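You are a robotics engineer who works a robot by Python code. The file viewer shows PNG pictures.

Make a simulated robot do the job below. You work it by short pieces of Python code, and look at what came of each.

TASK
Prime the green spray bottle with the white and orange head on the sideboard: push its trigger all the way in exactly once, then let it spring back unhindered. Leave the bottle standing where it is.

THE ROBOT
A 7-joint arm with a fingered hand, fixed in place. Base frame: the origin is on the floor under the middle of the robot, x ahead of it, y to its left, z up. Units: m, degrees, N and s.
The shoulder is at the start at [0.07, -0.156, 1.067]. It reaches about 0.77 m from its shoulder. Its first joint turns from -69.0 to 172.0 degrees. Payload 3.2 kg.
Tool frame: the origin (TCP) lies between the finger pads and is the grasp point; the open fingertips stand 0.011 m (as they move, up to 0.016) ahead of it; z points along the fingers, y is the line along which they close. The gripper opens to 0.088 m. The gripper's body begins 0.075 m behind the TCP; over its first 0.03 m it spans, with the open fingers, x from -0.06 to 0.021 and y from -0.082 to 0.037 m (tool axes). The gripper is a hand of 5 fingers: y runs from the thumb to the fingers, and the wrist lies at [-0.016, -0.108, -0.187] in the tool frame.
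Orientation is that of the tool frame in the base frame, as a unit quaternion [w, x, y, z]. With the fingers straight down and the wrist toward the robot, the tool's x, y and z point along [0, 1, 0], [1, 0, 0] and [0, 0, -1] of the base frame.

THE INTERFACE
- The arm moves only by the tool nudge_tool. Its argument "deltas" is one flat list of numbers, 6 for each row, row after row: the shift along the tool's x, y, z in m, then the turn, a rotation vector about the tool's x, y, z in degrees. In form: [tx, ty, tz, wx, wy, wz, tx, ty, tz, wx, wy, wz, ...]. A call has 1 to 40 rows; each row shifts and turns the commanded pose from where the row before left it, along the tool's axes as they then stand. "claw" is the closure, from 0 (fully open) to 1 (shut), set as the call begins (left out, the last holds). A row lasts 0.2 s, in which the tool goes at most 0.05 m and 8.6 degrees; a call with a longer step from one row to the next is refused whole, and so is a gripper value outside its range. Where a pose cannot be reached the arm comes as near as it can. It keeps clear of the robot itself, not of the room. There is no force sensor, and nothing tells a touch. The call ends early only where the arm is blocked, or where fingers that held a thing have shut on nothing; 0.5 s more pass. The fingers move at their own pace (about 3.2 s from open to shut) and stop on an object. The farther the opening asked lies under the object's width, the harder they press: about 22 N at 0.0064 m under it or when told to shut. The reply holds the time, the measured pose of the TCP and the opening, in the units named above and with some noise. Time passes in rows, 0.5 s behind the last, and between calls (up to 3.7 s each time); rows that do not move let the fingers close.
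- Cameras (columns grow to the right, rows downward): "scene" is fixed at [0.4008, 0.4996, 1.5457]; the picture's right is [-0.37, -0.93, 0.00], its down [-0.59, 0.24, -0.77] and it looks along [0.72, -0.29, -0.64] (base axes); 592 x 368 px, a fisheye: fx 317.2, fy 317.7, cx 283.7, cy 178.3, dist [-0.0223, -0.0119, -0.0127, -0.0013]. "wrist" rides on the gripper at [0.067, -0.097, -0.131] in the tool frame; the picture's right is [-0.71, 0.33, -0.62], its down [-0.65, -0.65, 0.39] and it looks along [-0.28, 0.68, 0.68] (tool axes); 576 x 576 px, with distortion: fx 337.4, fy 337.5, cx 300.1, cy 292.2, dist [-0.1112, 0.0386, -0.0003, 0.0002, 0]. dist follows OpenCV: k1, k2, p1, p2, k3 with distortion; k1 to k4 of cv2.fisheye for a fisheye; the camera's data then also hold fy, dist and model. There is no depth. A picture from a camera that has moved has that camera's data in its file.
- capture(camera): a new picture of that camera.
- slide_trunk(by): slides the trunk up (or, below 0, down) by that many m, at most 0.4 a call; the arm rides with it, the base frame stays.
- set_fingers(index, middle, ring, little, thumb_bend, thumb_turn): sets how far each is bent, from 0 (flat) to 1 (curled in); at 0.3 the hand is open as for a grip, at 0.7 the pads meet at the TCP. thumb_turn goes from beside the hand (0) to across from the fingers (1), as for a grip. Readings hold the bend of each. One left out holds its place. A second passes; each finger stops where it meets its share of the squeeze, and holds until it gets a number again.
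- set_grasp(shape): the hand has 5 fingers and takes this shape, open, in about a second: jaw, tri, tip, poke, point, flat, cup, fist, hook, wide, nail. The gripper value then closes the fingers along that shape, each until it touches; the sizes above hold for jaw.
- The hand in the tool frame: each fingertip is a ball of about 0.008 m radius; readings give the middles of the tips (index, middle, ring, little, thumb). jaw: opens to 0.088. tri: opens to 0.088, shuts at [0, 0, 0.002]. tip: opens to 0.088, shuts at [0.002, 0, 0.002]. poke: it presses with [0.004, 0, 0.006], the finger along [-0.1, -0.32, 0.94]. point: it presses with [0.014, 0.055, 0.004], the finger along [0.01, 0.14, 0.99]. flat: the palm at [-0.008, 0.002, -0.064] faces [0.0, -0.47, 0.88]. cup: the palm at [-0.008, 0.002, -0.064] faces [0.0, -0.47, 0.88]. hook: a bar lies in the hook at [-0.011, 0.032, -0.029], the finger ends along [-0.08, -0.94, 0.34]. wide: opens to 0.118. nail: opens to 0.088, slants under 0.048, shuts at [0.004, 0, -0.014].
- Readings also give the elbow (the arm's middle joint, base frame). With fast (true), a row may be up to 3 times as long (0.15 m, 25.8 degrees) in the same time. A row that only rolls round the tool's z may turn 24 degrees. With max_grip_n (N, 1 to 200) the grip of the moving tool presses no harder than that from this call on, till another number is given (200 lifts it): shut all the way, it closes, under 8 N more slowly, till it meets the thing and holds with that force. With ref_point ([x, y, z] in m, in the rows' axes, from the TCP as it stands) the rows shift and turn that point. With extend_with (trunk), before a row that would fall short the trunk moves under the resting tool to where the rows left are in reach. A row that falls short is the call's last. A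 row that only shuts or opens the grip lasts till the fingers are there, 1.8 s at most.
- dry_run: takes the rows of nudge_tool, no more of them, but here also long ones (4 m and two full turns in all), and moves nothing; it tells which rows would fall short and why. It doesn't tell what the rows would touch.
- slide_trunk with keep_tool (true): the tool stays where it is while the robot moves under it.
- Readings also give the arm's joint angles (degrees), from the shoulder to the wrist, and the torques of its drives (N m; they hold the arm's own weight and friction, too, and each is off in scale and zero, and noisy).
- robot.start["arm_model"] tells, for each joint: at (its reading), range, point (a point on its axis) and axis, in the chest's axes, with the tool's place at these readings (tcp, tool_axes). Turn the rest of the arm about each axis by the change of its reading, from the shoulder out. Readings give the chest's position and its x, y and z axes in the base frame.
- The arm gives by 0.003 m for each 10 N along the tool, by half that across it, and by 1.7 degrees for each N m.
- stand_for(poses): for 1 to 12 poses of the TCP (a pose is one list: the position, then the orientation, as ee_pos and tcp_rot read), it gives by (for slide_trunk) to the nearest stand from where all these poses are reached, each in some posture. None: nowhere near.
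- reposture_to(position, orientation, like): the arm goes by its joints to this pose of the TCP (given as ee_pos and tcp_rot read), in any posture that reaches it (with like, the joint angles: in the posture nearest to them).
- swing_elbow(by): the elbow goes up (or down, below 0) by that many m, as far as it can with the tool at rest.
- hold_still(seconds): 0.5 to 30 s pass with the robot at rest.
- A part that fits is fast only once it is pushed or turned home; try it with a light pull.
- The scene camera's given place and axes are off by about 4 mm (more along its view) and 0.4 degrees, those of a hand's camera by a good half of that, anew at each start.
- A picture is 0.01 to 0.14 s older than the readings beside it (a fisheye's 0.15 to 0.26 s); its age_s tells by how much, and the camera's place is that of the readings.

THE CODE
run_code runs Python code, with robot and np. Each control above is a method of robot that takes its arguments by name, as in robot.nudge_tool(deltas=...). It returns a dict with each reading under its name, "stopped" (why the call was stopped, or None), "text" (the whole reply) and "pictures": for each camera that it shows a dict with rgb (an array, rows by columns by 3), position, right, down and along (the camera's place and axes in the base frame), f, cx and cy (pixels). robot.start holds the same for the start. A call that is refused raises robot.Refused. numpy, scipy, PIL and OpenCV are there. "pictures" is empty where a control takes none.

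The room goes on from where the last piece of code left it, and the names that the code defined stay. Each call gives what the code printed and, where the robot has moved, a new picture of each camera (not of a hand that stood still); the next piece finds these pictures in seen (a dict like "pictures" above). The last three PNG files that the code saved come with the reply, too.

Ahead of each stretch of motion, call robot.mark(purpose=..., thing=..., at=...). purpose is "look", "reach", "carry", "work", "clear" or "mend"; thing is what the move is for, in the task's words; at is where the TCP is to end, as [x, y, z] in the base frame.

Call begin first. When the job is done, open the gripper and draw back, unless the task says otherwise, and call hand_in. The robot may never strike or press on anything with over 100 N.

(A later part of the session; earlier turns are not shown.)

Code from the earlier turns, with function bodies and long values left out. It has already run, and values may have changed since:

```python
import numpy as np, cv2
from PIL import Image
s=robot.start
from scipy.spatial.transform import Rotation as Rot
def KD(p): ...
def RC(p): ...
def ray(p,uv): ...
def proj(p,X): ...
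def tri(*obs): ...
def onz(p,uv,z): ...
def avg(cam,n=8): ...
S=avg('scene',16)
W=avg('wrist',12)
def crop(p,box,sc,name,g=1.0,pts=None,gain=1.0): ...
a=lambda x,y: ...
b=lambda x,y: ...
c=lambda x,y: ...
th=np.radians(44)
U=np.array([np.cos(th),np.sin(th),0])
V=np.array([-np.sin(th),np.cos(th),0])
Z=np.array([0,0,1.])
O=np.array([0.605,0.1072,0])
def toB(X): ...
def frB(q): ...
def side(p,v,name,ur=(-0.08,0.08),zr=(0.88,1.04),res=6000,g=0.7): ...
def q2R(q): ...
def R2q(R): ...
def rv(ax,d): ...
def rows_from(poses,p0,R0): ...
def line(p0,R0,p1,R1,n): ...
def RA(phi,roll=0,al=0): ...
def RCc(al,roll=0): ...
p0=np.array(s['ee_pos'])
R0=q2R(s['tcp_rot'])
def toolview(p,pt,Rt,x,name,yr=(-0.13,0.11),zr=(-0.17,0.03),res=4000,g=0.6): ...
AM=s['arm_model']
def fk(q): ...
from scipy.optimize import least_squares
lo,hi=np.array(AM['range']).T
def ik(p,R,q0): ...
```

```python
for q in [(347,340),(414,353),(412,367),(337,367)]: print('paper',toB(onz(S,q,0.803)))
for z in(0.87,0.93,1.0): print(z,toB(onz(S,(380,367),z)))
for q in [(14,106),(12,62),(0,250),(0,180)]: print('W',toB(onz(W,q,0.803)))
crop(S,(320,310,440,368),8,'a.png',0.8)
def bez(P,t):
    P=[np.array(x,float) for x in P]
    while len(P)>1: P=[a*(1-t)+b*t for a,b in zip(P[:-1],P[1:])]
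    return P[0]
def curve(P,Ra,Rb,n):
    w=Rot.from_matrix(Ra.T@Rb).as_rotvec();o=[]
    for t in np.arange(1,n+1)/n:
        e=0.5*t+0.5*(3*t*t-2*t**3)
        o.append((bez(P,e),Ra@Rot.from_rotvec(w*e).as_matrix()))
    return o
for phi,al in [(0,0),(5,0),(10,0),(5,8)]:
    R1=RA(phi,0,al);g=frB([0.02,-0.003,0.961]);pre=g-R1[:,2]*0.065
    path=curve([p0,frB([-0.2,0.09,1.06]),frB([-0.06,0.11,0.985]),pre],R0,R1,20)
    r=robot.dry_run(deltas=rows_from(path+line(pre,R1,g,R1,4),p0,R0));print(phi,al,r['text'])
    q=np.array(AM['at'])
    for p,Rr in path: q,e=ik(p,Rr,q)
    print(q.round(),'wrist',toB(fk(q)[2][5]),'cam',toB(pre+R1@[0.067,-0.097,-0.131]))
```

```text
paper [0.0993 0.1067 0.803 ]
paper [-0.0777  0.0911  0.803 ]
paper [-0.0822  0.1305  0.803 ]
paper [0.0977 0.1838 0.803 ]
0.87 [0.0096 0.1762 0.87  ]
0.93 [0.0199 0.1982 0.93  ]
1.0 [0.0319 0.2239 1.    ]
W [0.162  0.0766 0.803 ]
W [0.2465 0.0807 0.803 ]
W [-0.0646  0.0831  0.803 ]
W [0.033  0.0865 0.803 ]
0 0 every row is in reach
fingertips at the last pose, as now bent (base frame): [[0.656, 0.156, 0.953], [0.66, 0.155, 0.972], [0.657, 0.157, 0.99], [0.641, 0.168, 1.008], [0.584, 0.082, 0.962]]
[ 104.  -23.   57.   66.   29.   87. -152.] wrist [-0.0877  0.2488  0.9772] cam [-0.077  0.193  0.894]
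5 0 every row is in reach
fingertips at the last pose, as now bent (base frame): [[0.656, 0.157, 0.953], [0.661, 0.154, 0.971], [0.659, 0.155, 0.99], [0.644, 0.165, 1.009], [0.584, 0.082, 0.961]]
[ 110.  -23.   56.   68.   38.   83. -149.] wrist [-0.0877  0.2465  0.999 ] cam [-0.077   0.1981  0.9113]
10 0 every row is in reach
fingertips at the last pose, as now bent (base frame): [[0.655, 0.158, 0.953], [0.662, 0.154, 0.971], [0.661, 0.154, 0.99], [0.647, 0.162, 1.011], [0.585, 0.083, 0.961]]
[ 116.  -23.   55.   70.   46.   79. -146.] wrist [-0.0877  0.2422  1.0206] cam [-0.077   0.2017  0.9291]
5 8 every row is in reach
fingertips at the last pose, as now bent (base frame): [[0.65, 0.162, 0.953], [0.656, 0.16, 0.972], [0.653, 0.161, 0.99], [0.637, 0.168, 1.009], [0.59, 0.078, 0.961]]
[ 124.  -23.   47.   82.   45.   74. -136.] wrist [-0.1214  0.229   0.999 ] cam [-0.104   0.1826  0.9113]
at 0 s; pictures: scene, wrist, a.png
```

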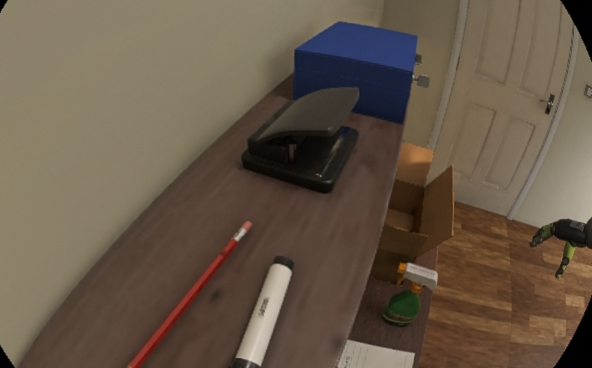

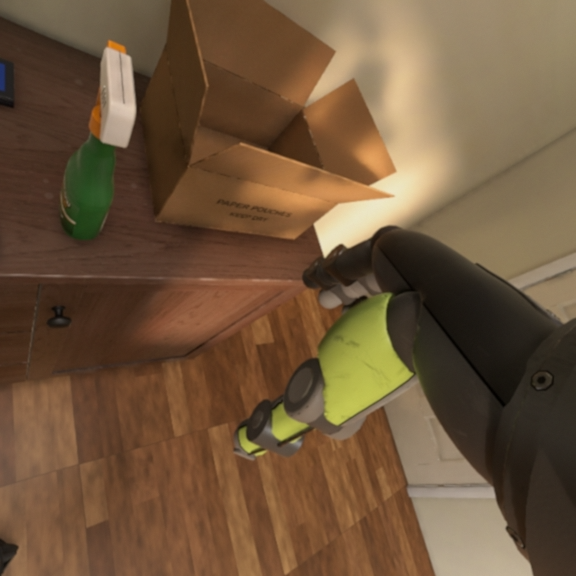

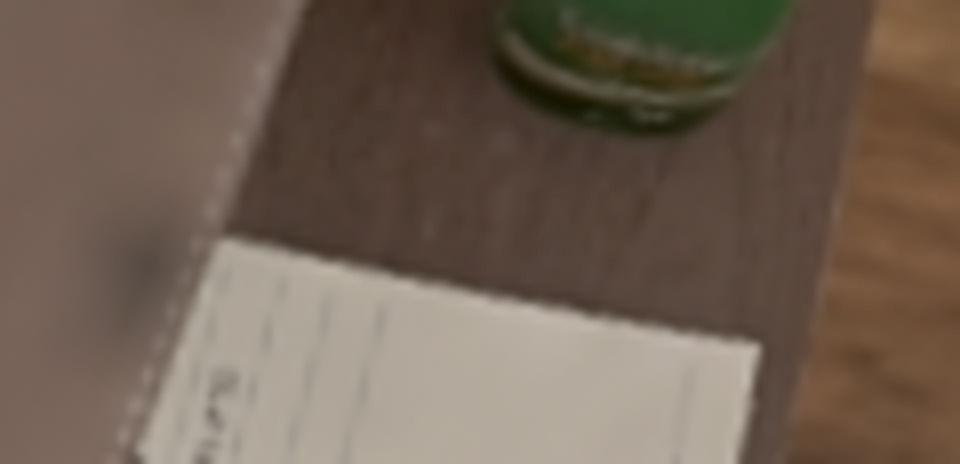

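```python
R1=RA(6,0,0);g=frB([0.022,-0.003,0.961]);pre=g-R1[:,2]*0.06
path=curve([p0,frB([-0.2,0.09,1.06]),frB([-0.06,0.105,0.985]),pre],R0,R1,20)
robot.mark(purpose='reach',thing='green spray bottle',at=[float(x) for x in pre])
r=robot.set_grasp(shape='tri');print(r['text'])
r=robot.nudge_tool(deltas=rows_from(path[:12],p0,R0));print(r['text'])
cp,cR=path[11];print(toB(cp),toB(r['ee_pos']))
```

```text
time_s: 0.9
ee_pos: [0.4369, -0.1203, 1.1104]
tcp_rot: [-0.001, 0.708, 0.706, 0.0]
opening: 0.0881
shape: tri
bend: [0.3, 0.3, 0.93, 0.93, 0.3, 0.98]
fingertips: [[0.0095, 0.0504, -0.0015], [-0.0105, 0.0518, 0.0032], [-0.0277, -0.005, -0.0442], [-0.0421, -0.0072, -0.0473], [0.0001, -0.0527, 0.0022]]
joint angles: [162.1, 56.4, 56.1, 114.6, 105.6, 79.3, -128.9]
joint torques: [6.49, -3.59, 4.74, -4.49, -0.55, -0.5, -0.02]
elbow: [0.13, -0.3509, 1.2115]
trunk travel left (down, up): [-0.693, 0.147]
chest position: [-0.0001, -0.001, 1.0673]
chest axes: [[1.0, 0.0, -0.0003], [0.0, 1.0, 0.0013], [0.0003, -0.0013, 1.0]]
time_s: 3.9
ee_pos: [0.4849, 0.1049, 1.0067]
tcp_rot: [0.412, 0.488, 0.75, -0.173]
opening: 0.0881
shape: tri
bend: [0.3, 0.3, 0.95, 0.96, 0.3, 0.98]
fingertips: [[0.0095, 0.0504, -0.0015], [-0.0105, 0.0518, 0.0032], [-0.0281, -0.0042, -0.0461], [-0.0418, -0.0069, -0.0524], [0.0001, -0.0527, 0.0022]]
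joint angles: [140.9, -8.6, 62.2, 97.7, 76.2, 81.2, -120.2]
joint torques: [8.91, 6.83, 2.71, -5.11, -1.04, 0.38, 0.11]
elbow: [0.2325, -0.094, 1.2458]
joints allow a turn about the tool's z of: [10.0, -40.0]
trunk travel left (down, up): [-0.693, 0.147]
chest position: [0.0007, -0.0007, 1.0676]
chest axes: [[1.0, 0.0, -0.0004], [0.0, 1.0, 0.0005], [0.0004, -0.0005, 1.0]]
[-0.0888  0.0812  1.0073] [-0.088   0.0818  1.0067]
at 4 s; pictures: scene, wrist
```

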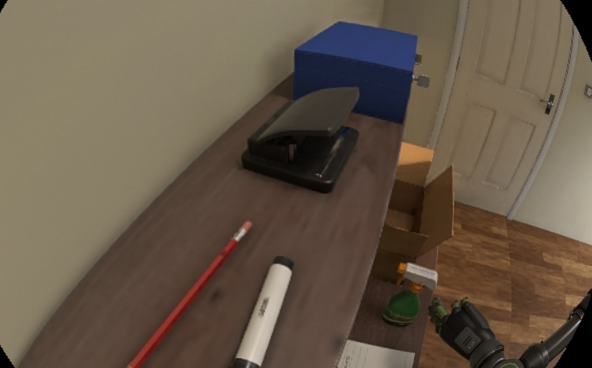

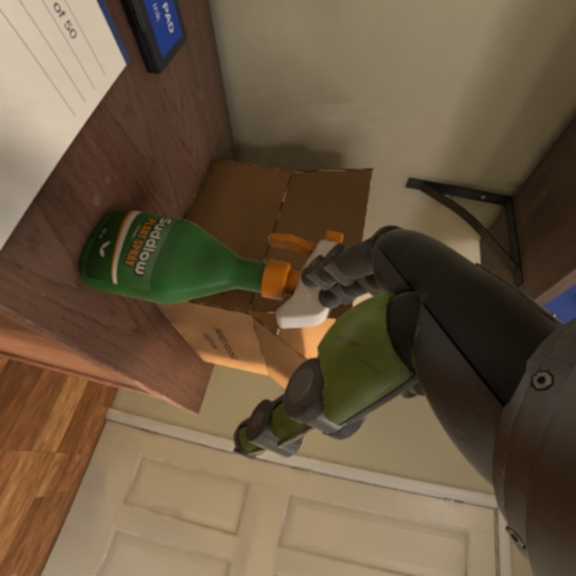

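```python
W1=avg('wrist',8)
crop(W1,(230,210,370,350),7,'a.png',0.7)
side(W1,0.0,'b.png')
for z in (0.803,0.82,0.85,0.88): print(z,[toB(onz(W1,q,z)) for q in[(128,64),(1,248)]],[toB(onz(S,q,z)) for q in[(347,340),(414,353)]])
print(toB(W1['position']))
```

```text
0.803 [array([0.1356, 0.0964, 0.803 ]), array([-0.0616,  0.0797,  0.803 ])] [array([0.0993, 0.1067, 0.803 ]), array([-0.0777,  0.0911,  0.803 ])]
0.82 [array([0.1135, 0.1083, 0.82  ]), array([-0.0681,  0.093 ,  0.82  ])] [array([0.0999, 0.1139, 0.82  ]), array([-0.0731,  0.0987,  0.82  ])]
0.85 [array([0.0746, 0.1293, 0.85  ]), array([-0.0795,  0.1163,  0.85  ])] [array([0.101 , 0.1267, 0.85  ]), array([-0.0648,  0.1122,  0.85  ])]
0.88 [array([0.0357, 0.1503, 0.88  ]), array([-0.091 ,  0.1396,  0.88  ])] [array([0.1021, 0.1396, 0.88  ]), array([-0.0566,  0.1256,  0.88  ])]
[-0.1438  0.2474  1.0185]
at 4 s; pictures: a.png, b.png
```

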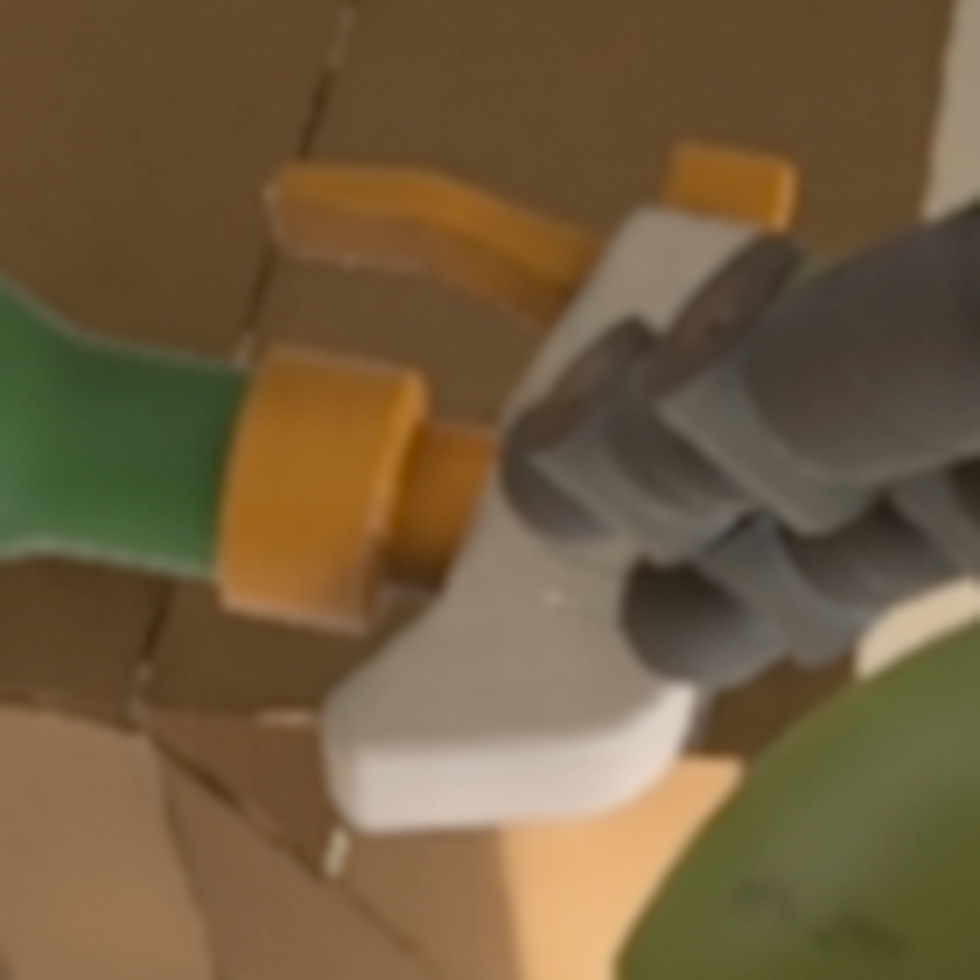

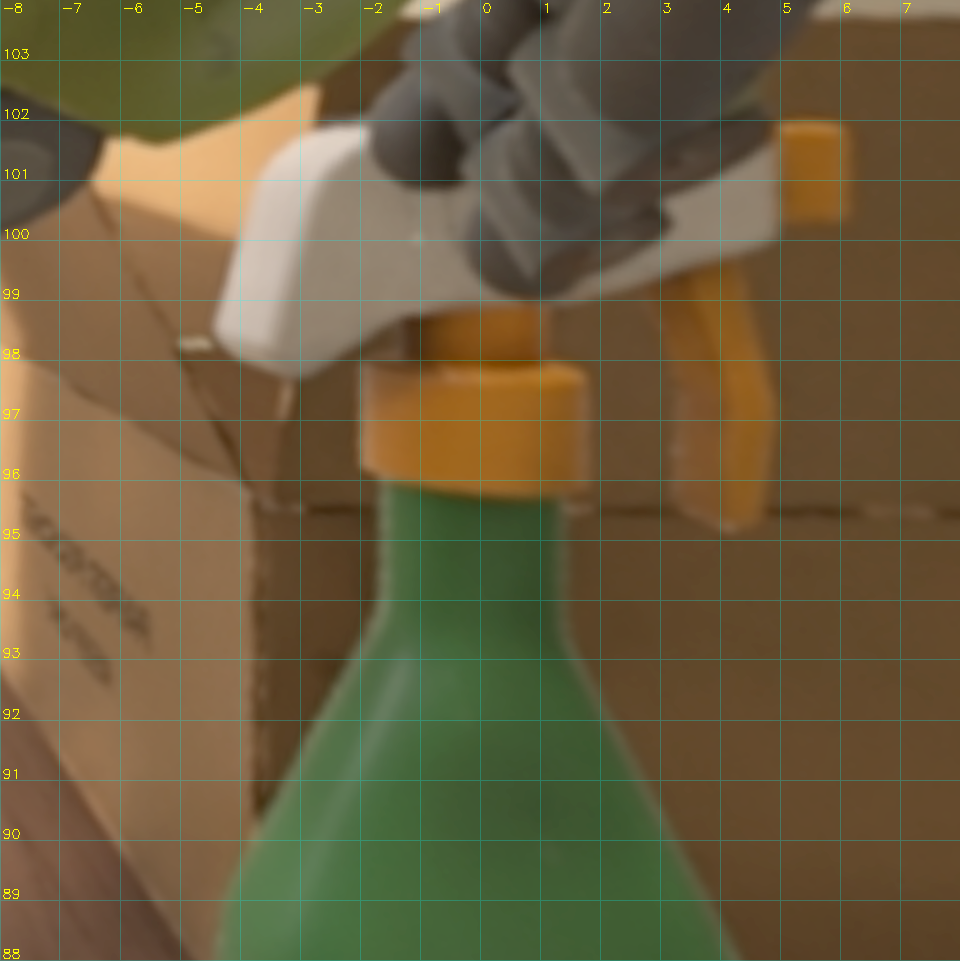

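```python
R1=RA(3,-3,0);g=frB([0.014,-0.003,0.967]);pre=g-R1[:,2]*0.045
w=Rot.from_matrix(cR.T@R1).magnitude();print(np.degrees(w))
path=curve([cp,frB([-0.02,0.085,0.978]),pre],cR,R1,8)
d=robot.dry_run(deltas=rows_from(path+line(pre,R1,g,R1,4),cp,cR));print(d['text'])
assert d['text'].startswith('every')
robot.mark(purpose='reach',thing='green spray bottle',at=[float(x) for x in pre])
r=robot.nudge_tool(deltas=rows_from(path,cp,cR),claw=0.18);print(r['text'])
cp,cR=path[-1];print(toB(cp),toB(r['ee_pos']))
def tips(r): return toB(np.array(r['fingertips'])@q2R(r['tcp_rot']).T+r['ee_pos'])
print(tips(r))
W2=avg('wrist',8);r2=r
side(W2,0.0,'b.png')
```

```text
36.640741902400656
every row is in reach
fingertips at the last pose, as now bent (base frame): [[0.652, 0.153, 0.961], [0.656, 0.15, 0.98], [0.58, 0.145, 0.998], [0.575, 0.147, 1.012], [0.58, 0.078, 0.965]]
time_s: 7.3
ee_pos: [0.5848, 0.1491, 0.9686]
tcp_rot: [0.643, 0.298, 0.661, -0.249]
opening: 0.0747
shape: tri
bend: [0.38, 0.37, 0.96, 0.96, 0.36, 0.98]
fingertips: [[0.0102, 0.043, 0.0008], [-0.01, 0.0439, 0.0024], [-0.0276, -0.0047, -0.0489], [-0.042, -0.007, -0.052], [0.0002, -0.0439, 0.0031]]
joint angles: [104.2, -16.6, 60.5, 71.7, 25.0, 87.3, -149.8]
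joint torques: [11.32, 3.06, 4.27, -3.41, -1.03, 0.49, 0.06]
elbow: [0.3017, -0.06, 1.1108]
joints allow a turn about the tool's z of: [30.0, -20.0]
trunk travel left (down, up): [-0.693, 0.147]
chest position: [0.0009, 0.0005, 1.0677]
chest axes: [[1.0, 0.0, -0.0009], [0.0, 1.0, -0.0001], [0.0009, 0.0001, 1.0]]
[0.0139 0.0419 0.9694] [0.0146 0.0442 0.9686]
[[ 0.0581  0.0442  0.9607]
 [ 0.0579  0.0416  0.9808]
 [ 0.0079  0.0916  0.9983]
 [ 0.0048  0.0939  1.0127]
 [-0.0292  0.0408  0.9659]]
at 7 s; pictures: scene, wrist, b.png
```

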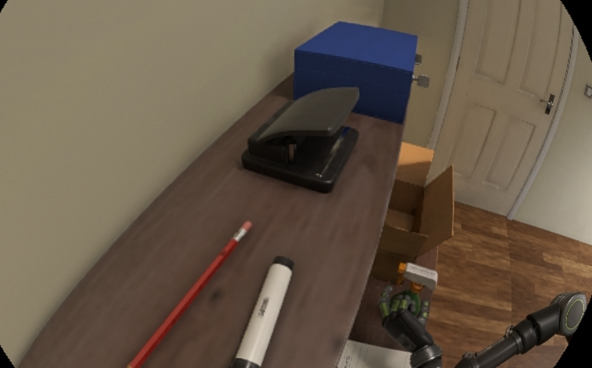

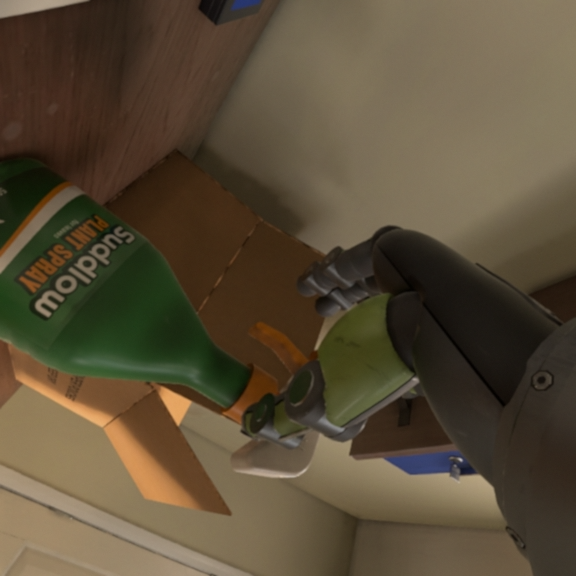

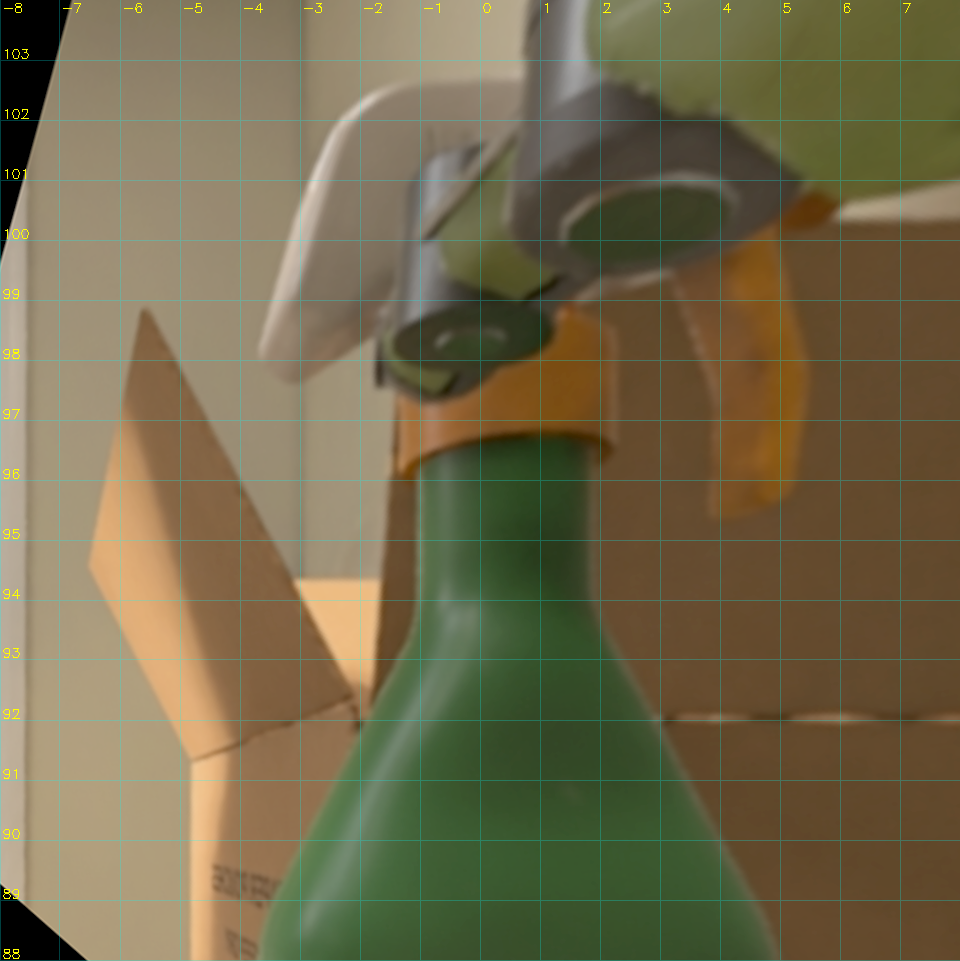

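```python
print('ori err (bottle axes, deg)',np.degrees(Rot.from_matrix(q2R(r['tcp_rot'])@cR.T).as_rotvec())@np.array([U,V,Z]).T)
pf,Rf,_=fk(np.array(r['joint angles']));print('fk',toB(pf),np.degrees(Rot.from_matrix(Rf@cR.T).as_rotvec())@np.array([U,V,Z]).T)
Rm=q2R(r['tcp_rot']);print('cam in tool',Rm.T@(W2['position']-r['ee_pos']),Rm.T@RC(W2));print(R0.T@(W['position']-p0),R0.T@RC(W))
S2=avg('scene',16)
T=frB(tips(r))
crop(S2,(370,250,450,330),12,'a.png',0.6,pts=T[[0,1,4]])
crop(W2,(200,220,400,490),4,'b.png',0.7,pts=T[[0,1,4]])
side(S2,0.042,'c.png',g=0.55)
```

```text
ori err (bottle axes, deg) [-0.1169 -0.0951  0.4019]
fk [0.0144 0.0444 0.97  ] [-0.1731 -0.1234  0.3115]
cam in tool [ 0.0666 -0.0948 -0.1312] [[-0.7075 -0.6492 -0.2794]
 [ 0.3315 -0.6539  0.6801]
 [-0.6242  0.3886  0.6778]]
[ 0.0674 -0.0972 -0.1296] [[-0.7077 -0.6507 -0.2751]
 [ 0.334  -0.6513  0.6814]
 [-0.6226  0.3903  0.6783]]
at 7 s; pictures: a.png, b.png, c.png
```

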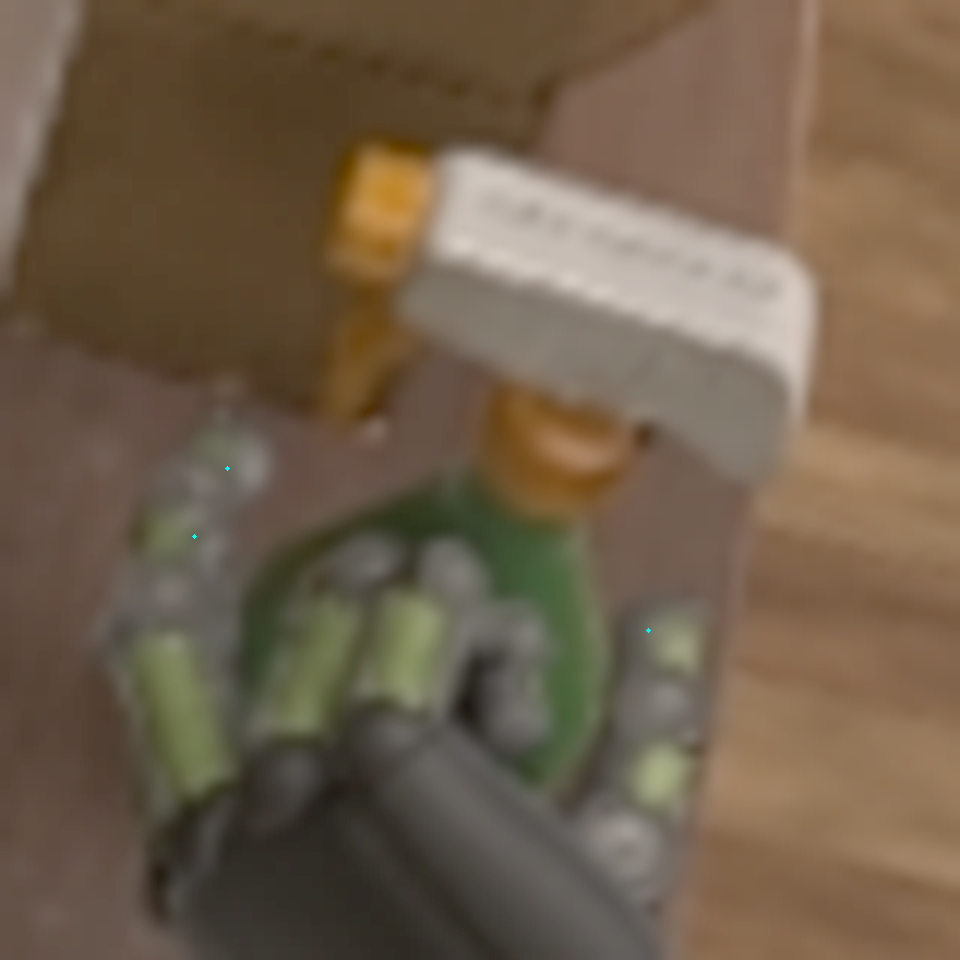

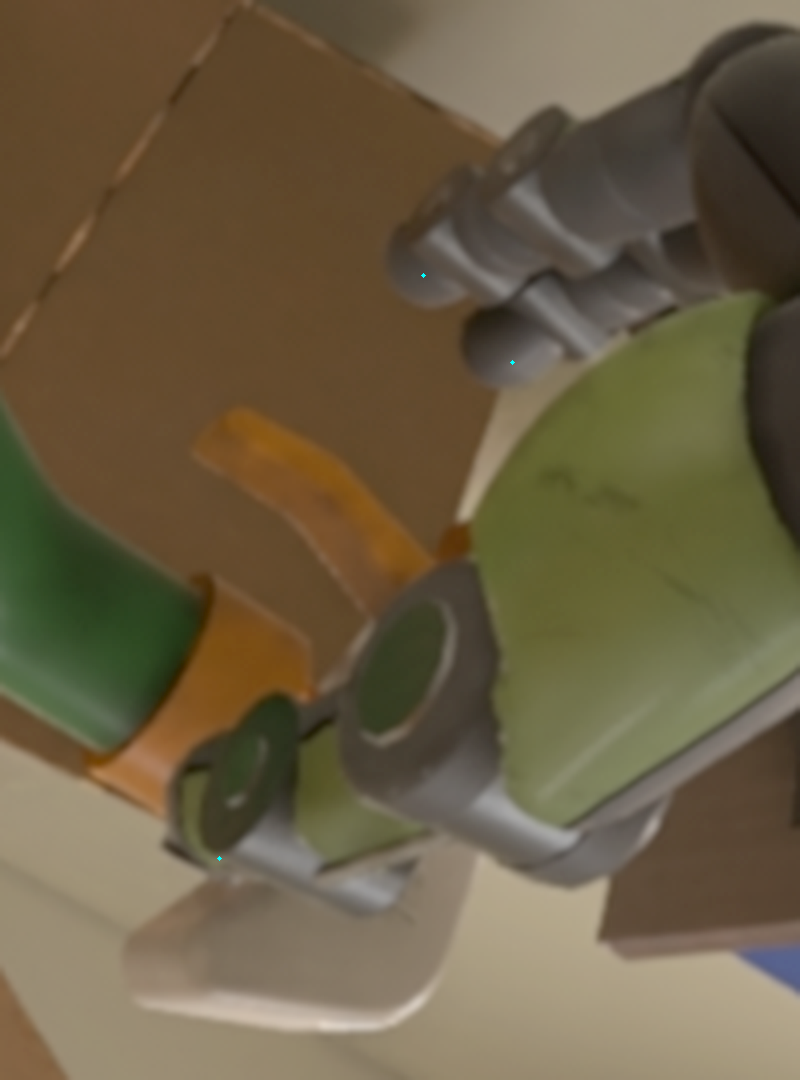

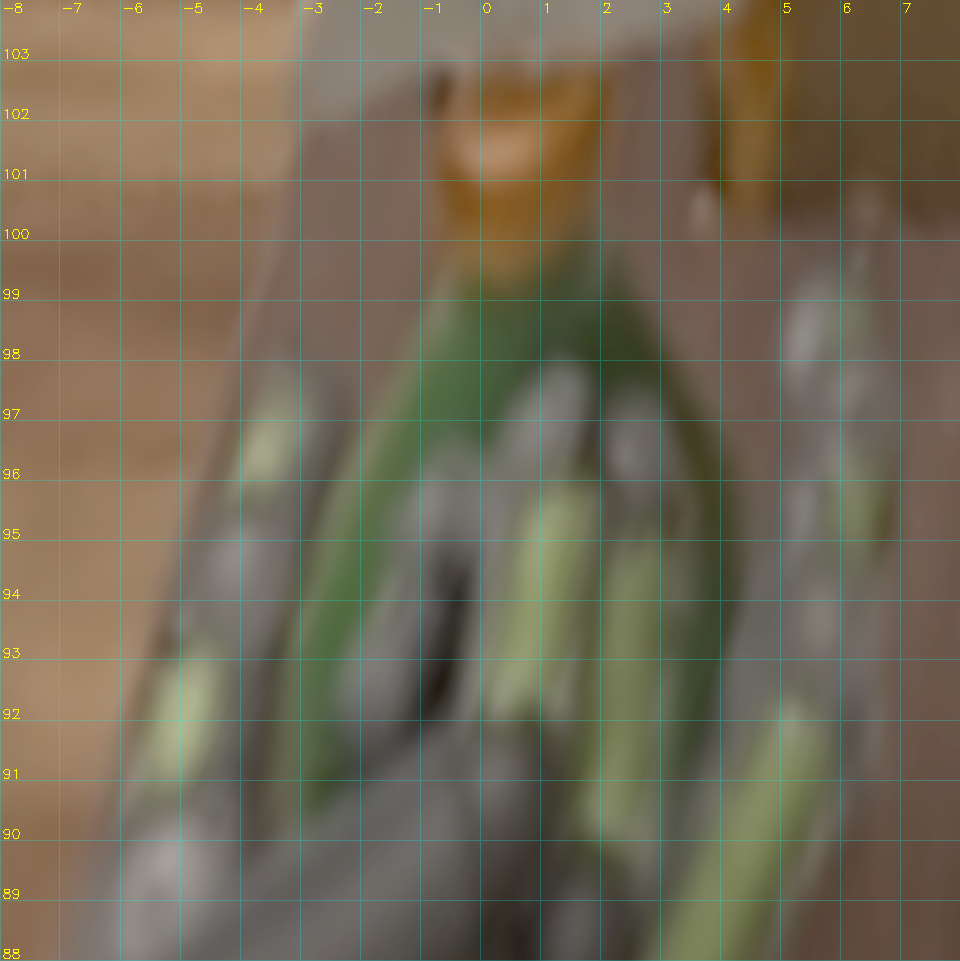

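```python
crop(W1,(0,0,576,576),2,'a.png',0.7);crop(W2,(0,0,576,576),2,'b.png',0.7);crop(S,(370,135,470,295),7,'c.png',0.6)
```

```text
at 7 s; pictures: a.png, b.png, c.png
```

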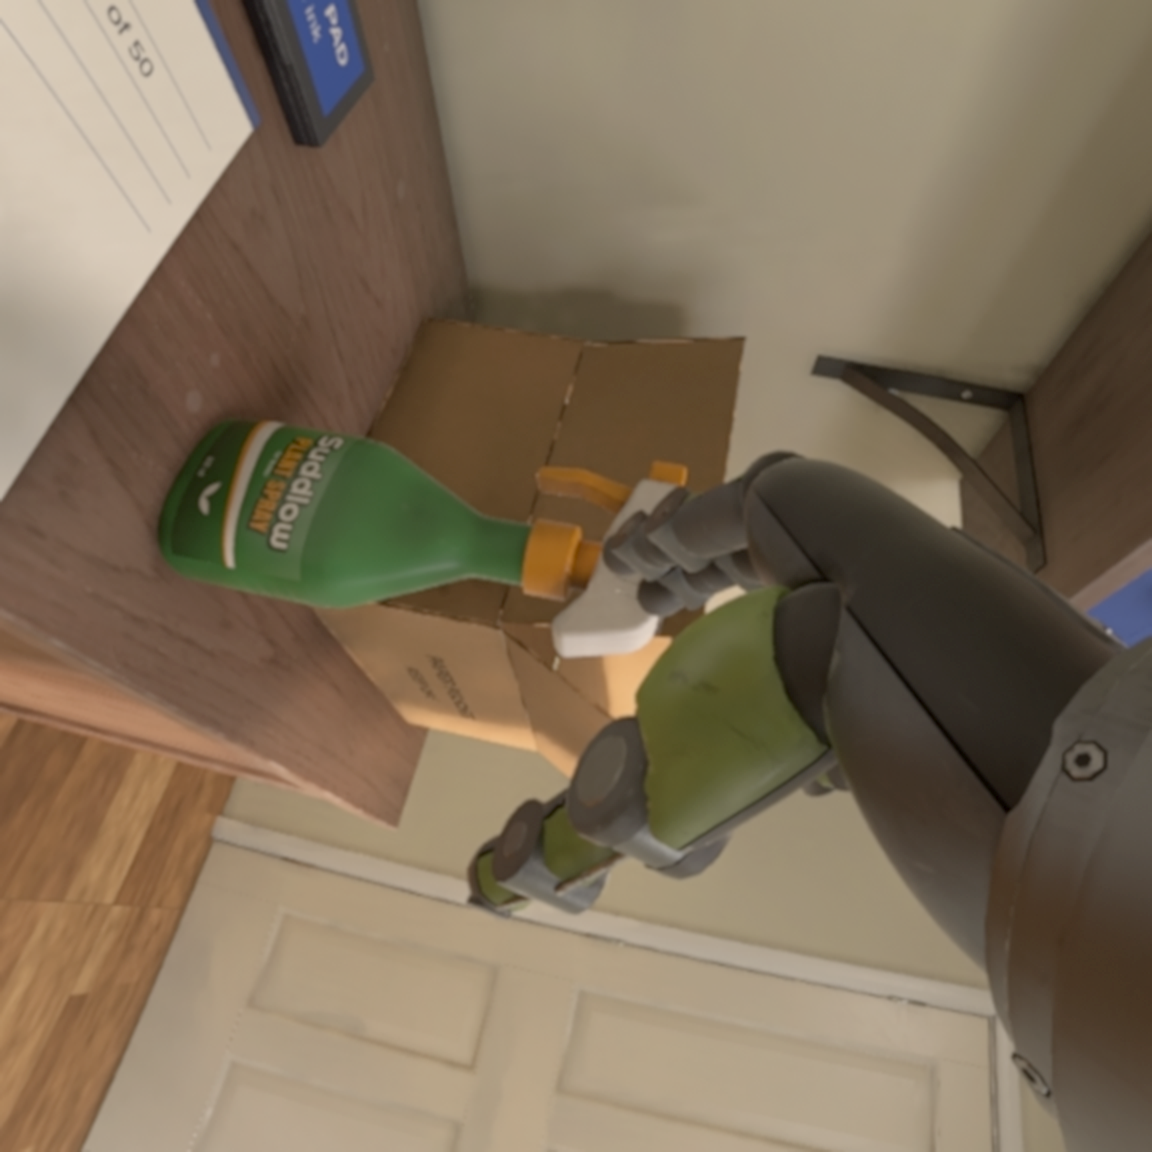

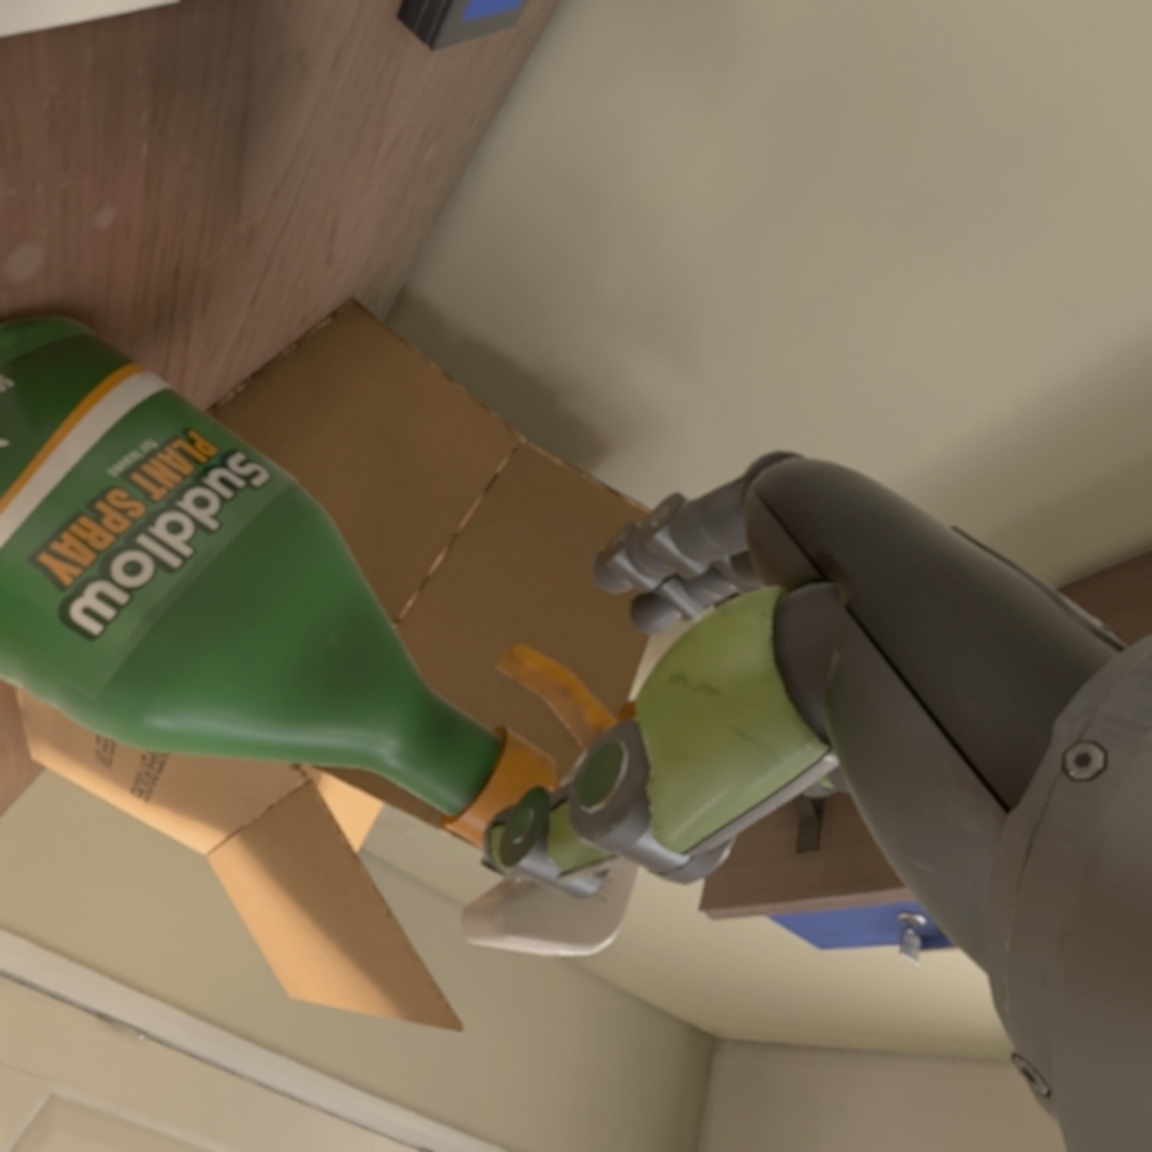

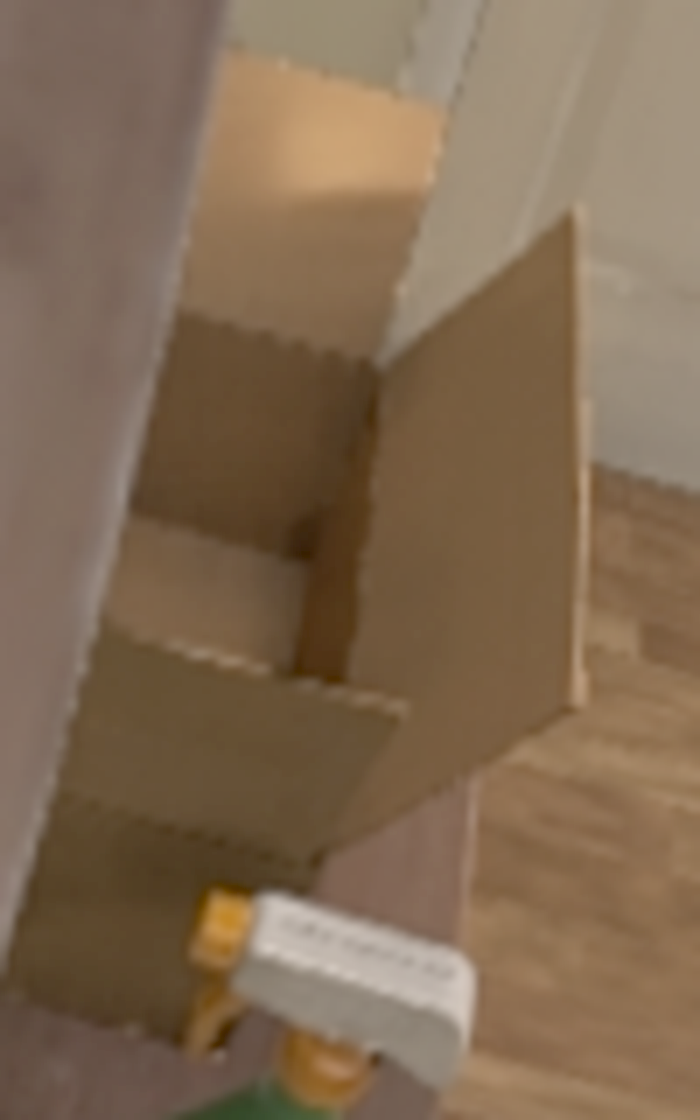

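```python
def cr(x0,y0,k): return lambda x,y:(x0+x/k-.5,y0+y/k-.5)
c=cr(0,0,2);s7=cr(370,135,7);s16=cr(385,250,16);s12=cr(370,250,12);w8=cr(70,30,8);w17=cr(230,210,7);w24=cr(200,220,4)
obs={
'flapN':{'S':s7(580,708),0:c(481,286),2:c(464,1031)},
'flapF':{'S':s7(577,203),0:c(790,392),2:c(290,996)},
'topN':{'S':s7(320,862),0:c(378,332),1:c(501,626),2:c(308,775)},
'topF':{'S':s7(380,372),0:c(675,407),1:c(535,750),2:c(207,856)},
'botF':{0:c(590,478),1:c(408,724),2:c(31,758)},
'botBack':{1:c(426,320),2:c(352,300),0:c(281,213)},
'topBack':{1:c(585,342),2:c(523,440),0:c(334,88)},
'nflap':{'S':s7(408,708),0:c(415,172)},
'spot1':{0:c(97,391),1:c(194,401),2:c(24,262)},
'spot2':{0:c(91,361),1:c(214,360),2:c(106,216)},
'spot3':{0:c(156,163),1:c(401,188),2:c(431,152)},
'pad':{0:c(27,207),1:c(320,146),2:c(434,49)},
'trigTipNF':{1:w17(287,165),2:w24(243,406),'S':s16(188,575)},
'trigTipFB':{1:w17(283,255),2:w24(192,452)},
'kneeNF':{1:w17(430,172),2:w24(345,462)},
'kneeFB':{1:w17(425,270),2:w24(285,518)},
'nozTL':{0:w8(308,80),1:w17(792,160),'S':s16(215,275)},
'tailR':{0:w8(452,945),1:w17(362,830),2:w24(132,1000)},
'tailL':{0:w8(250,897),1:w17(355,750),'S':s16(778,655),2:w24(205,975)},
}
# silhouettes of the collar (upright cylinder) and neck
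sil={'collar':[(1,w17(285,348)),(1,w17(400,370)),(1,w17(240,608)),(1,w17(350,628)),(2,w24(225,585)),(2,w24(295,632)),(2,w24(105,780)),(2,w24(155,808)),(0,w8(155,745)),(0,w8(172,670)),('S',s16(398,575)),('S',s16(605,640))],
     'neck':[(1,w17(110,342)),(1,w17(220,362)),(1,w17(80,545)),(1,w17(190,570)),(2,w24(100,522)),(2,w24(180,572)),(2,w24(10,695)),(2,w24(85,742))]}
tipobs=[(2,0,w24(423,265)),(2,1,w24(503,347)),('S',1,s12(228,462)),('S',4,s12(665,635))]
Tp={0:(p0,R0),1:(np.array([0.4849,0.1049,1.0067]),q2R([0.412,0.488,0.75,-0.173])),2:(np.array(r2['ee_pos']),q2R(r2['tcp_rot']))}
Wd={0:W,1:W1,2:W2}
mt=np.array([0.067,-0.097,-0.131]);mR=Rot.from_matrix([Tp[k][1].T@RC(Wd[k]) for k in Wd]).mean().as_matrix()
for k in Wd: print(Tp[k][1].T@(Wd[k]['position']-Tp[k][0]))
def mk(p,pos,R):
    q=dict(p);q.update(position=pos,right=R[:,0],down=R[:,1],along=R[:,2]);return q
E=lambda w:Rot.from_rotvec(np.radians(w)).as_matrix()
names=list(obs)
def unpack(x):
    cams={'S':mk(S,S['position']+x[0:3]/1e3,E(x[3:6])@RC(S))};tl={}
    for i,k in enumerate(Wd):
        d=x[12+6*i:18+6*i];p=Tp[k][0]+d[:3]/1e3;R=E(d[3:])@Tp[k][1];tl[k]=(p,R)
        cams[k]=mk(Wd[k],p+R@(mt+x[6:9]/1e3),R@E(x[9:12])@mR)
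    n=12+6*len(Wd)
    return cams,tl,x[n:n+4]/1e3,x[n+4:].reshape(-1,3)/1e3
def res(x):
    cams,tl,cy,X=unpack(x);o=[x[0:3]/4,x[3:6]/.4,x[6:9]/2.3,x[9:12]/.25]
    for i,k in enumerate(Wd):
        d=x[12+6*i:18+6*i];o+=[d[:3]/.9,d[3:]/.15]
        p,R=tl[k];o+=[(p+R@mt-Wd[k]['position'])*1e3/.9,np.degrees(Rot.from_matrix(R@mR@RC(Wd[k]).T).as_rotvec())/.15]
    for n,P in zip(names,X):
        for k,uv in obs[n].items(): o.append((proj(cams[k],P)[0]-uv)/(1.8 if 'tail' in n else 0.8))
    C=frB([cy[0],cy[1],0])
    for n,rad in(('collar',cy[2]),('neck',cy[3])):
        for k,uv in sil[n]:
            a,d=ray(cams[k],uv);nn=np.cross(d,Z);nn/=np.linalg.norm(nn);o.append([(abs((C-a)@nn)-rad)*1e3/(1.5 if k=='S' else .7)])
    for k,i,uv in tipobs: o.append((proj(cams[k],tl[2][0]+tl[2][1]@r2['fingertips'][i])[0]-uv)/(0.7 if k=='S' else 2))
    return np.concatenate(o)
c0={'S':S,**Wd}
X0=np.array([tri(*[(c0[k],uv) for k,uv in obs[n].items()])[0] for n in names])
sol=least_squares(res,np.r_[np.zeros(30),0,0,16,13,X0.ravel()*1e3],loss='soft_l1')
cams,tl,cy,X=unpack(sol.x);print(sol.cost,len(sol.fun));print(sol.x[:30].reshape(-1,6).round(2));print('cyl',cy)
sd=np.sqrt(np.diag(np.linalg.inv(sol.jac.T@sol.jac)));print(sd[30:34])
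for n,P in zip(names,X): print(n,toB(P),[np.round(proj(cams[k],P)[0]-uv,1).tolist() for k,uv in obs[n].items()])
print(toB(np.array(r2['fingertips'])@tl[2][1].T+tl[2][0]))
side(cams[1],cy[1]+0.007,'a.png');side(cams[2],cy[1]+0.007,'b.png');side(cams['S'],cy[1]+0.007,'c.png')
```

```text
[ 0.0674 -0.0972 -0.1296]
[ 0.0667 -0.0967 -0.13  ]
[ 0.0666 -0.0948 -0.1312]
26.67802664881104 188
[[ 1.49 -1.12 -2.57  0.01 -0.04  0.26]
 [ 2.   -5.64 -5.59  0.01 -0.09  0.24]
 [-0.28  0.49 -0.74  0.05  0.03  0.07]
 [ 0.29 -0.   -0.09 -0.06 -0.08 -0.02]
 [ 1.17  0.    0.42  0.06 -0.03  0.  ]]
cyl [-0.0022  0.0021  0.0163  0.0134]
[1.3039 1.271  0.2999 0.3078]
flapN [-0.0505 -0.105   1.0398] [[-0.7, -0.5], [-0.1, 0.2], [0.1, 0.1]]
flapF [-0.0443 -0.3978  1.039 ] [[-0.8, 0.4], [0.2, 0.3], [0.2, 0.1]]
topN [ 0.0069 -0.1034  0.9324] [[0.1, 0.1], [-0.2, -0.3], [0.3, 0.7], [-0.2, -0.3]]
topF [ 0.011  -0.3918  0.9325] [[1.1, -0.3], [-0.4, -0.1], [1.5, 0.3], [-0.5, -0.6]]
botF [ 0.0115 -0.3983  0.7976] [[-0.0, 0.2], [0.2, -0.3], [-0.1, 0.1]]
botBack [ 0.251  -0.1006  0.7998] [[-0.3, -0.4], [0.4, 0.2], [0.2, 0.6]]
topBack [ 0.2512 -0.1011  0.9305] [[1.0, 0.1], [-0.1, -0.3], [-0.1, 0.4]]
nflap [ 0.0096 -0.075   1.0464] [[-0.0, 0.3], [0.1, -0.0]]
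spot1 [0.0236 0.0388 0.7991] [[0.1, 0.5], [-0.5, 0.3], [0.4, -0.1]]
spot2 [0.0471 0.0424 0.799 ] [[0.0, 0.8], [0.0, -0.4], [0.1, 0.1]]
spot3 [ 0.2639 -0.0006  0.7984] [[0.1, 0.1], [-0.1, 0.4], [0.4, -0.3]]
pad [0.1632 0.0805 0.8136] [[-0.4, -3.5], [0.0, 0.1], [-0.6, 0.1]]
trigTipNF [0.0417 0.0088 0.9553] [[-0.1, -0.2], [0.0, 0.1], [0.3, -0.3]]
trigTipFB [ 0.0378 -0.0054  0.9551] [[0.1, -0.6], [-0.2, 0.3]]
kneeNF [0.0427 0.0112 0.9747] [[0.0, -0.2], [-0.1, 0.1]]
kneeFB [ 0.0373 -0.0041  0.9749] [[-0.1, 0.4], [0.2, -0.2]]
nozTL [0.056  0.0099 1.0206] [[0.3, -0.2], [-0.2, -0.2], [0.6, 0.5]]
tailR [-0.0411 -0.0099  0.9844] [[-0.0, -0.6], [-0.1, -0.2], [-0.3, 0.3]]
tailL [-0.0395  0.0122  0.9833] [[0.2, -1.3], [-1.0, -1.7], [0.6, -1.2], [-0.3, 1.0]]
[[ 0.0589  0.0434  0.9612]
 [ 0.0587  0.0408  0.9813]
 [ 0.0087  0.0908  0.9988]
 [ 0.0056  0.0931  1.0132]
 [-0.0284  0.04    0.9662]]
at 7 s; pictures: a.png, b.png, c.png
```

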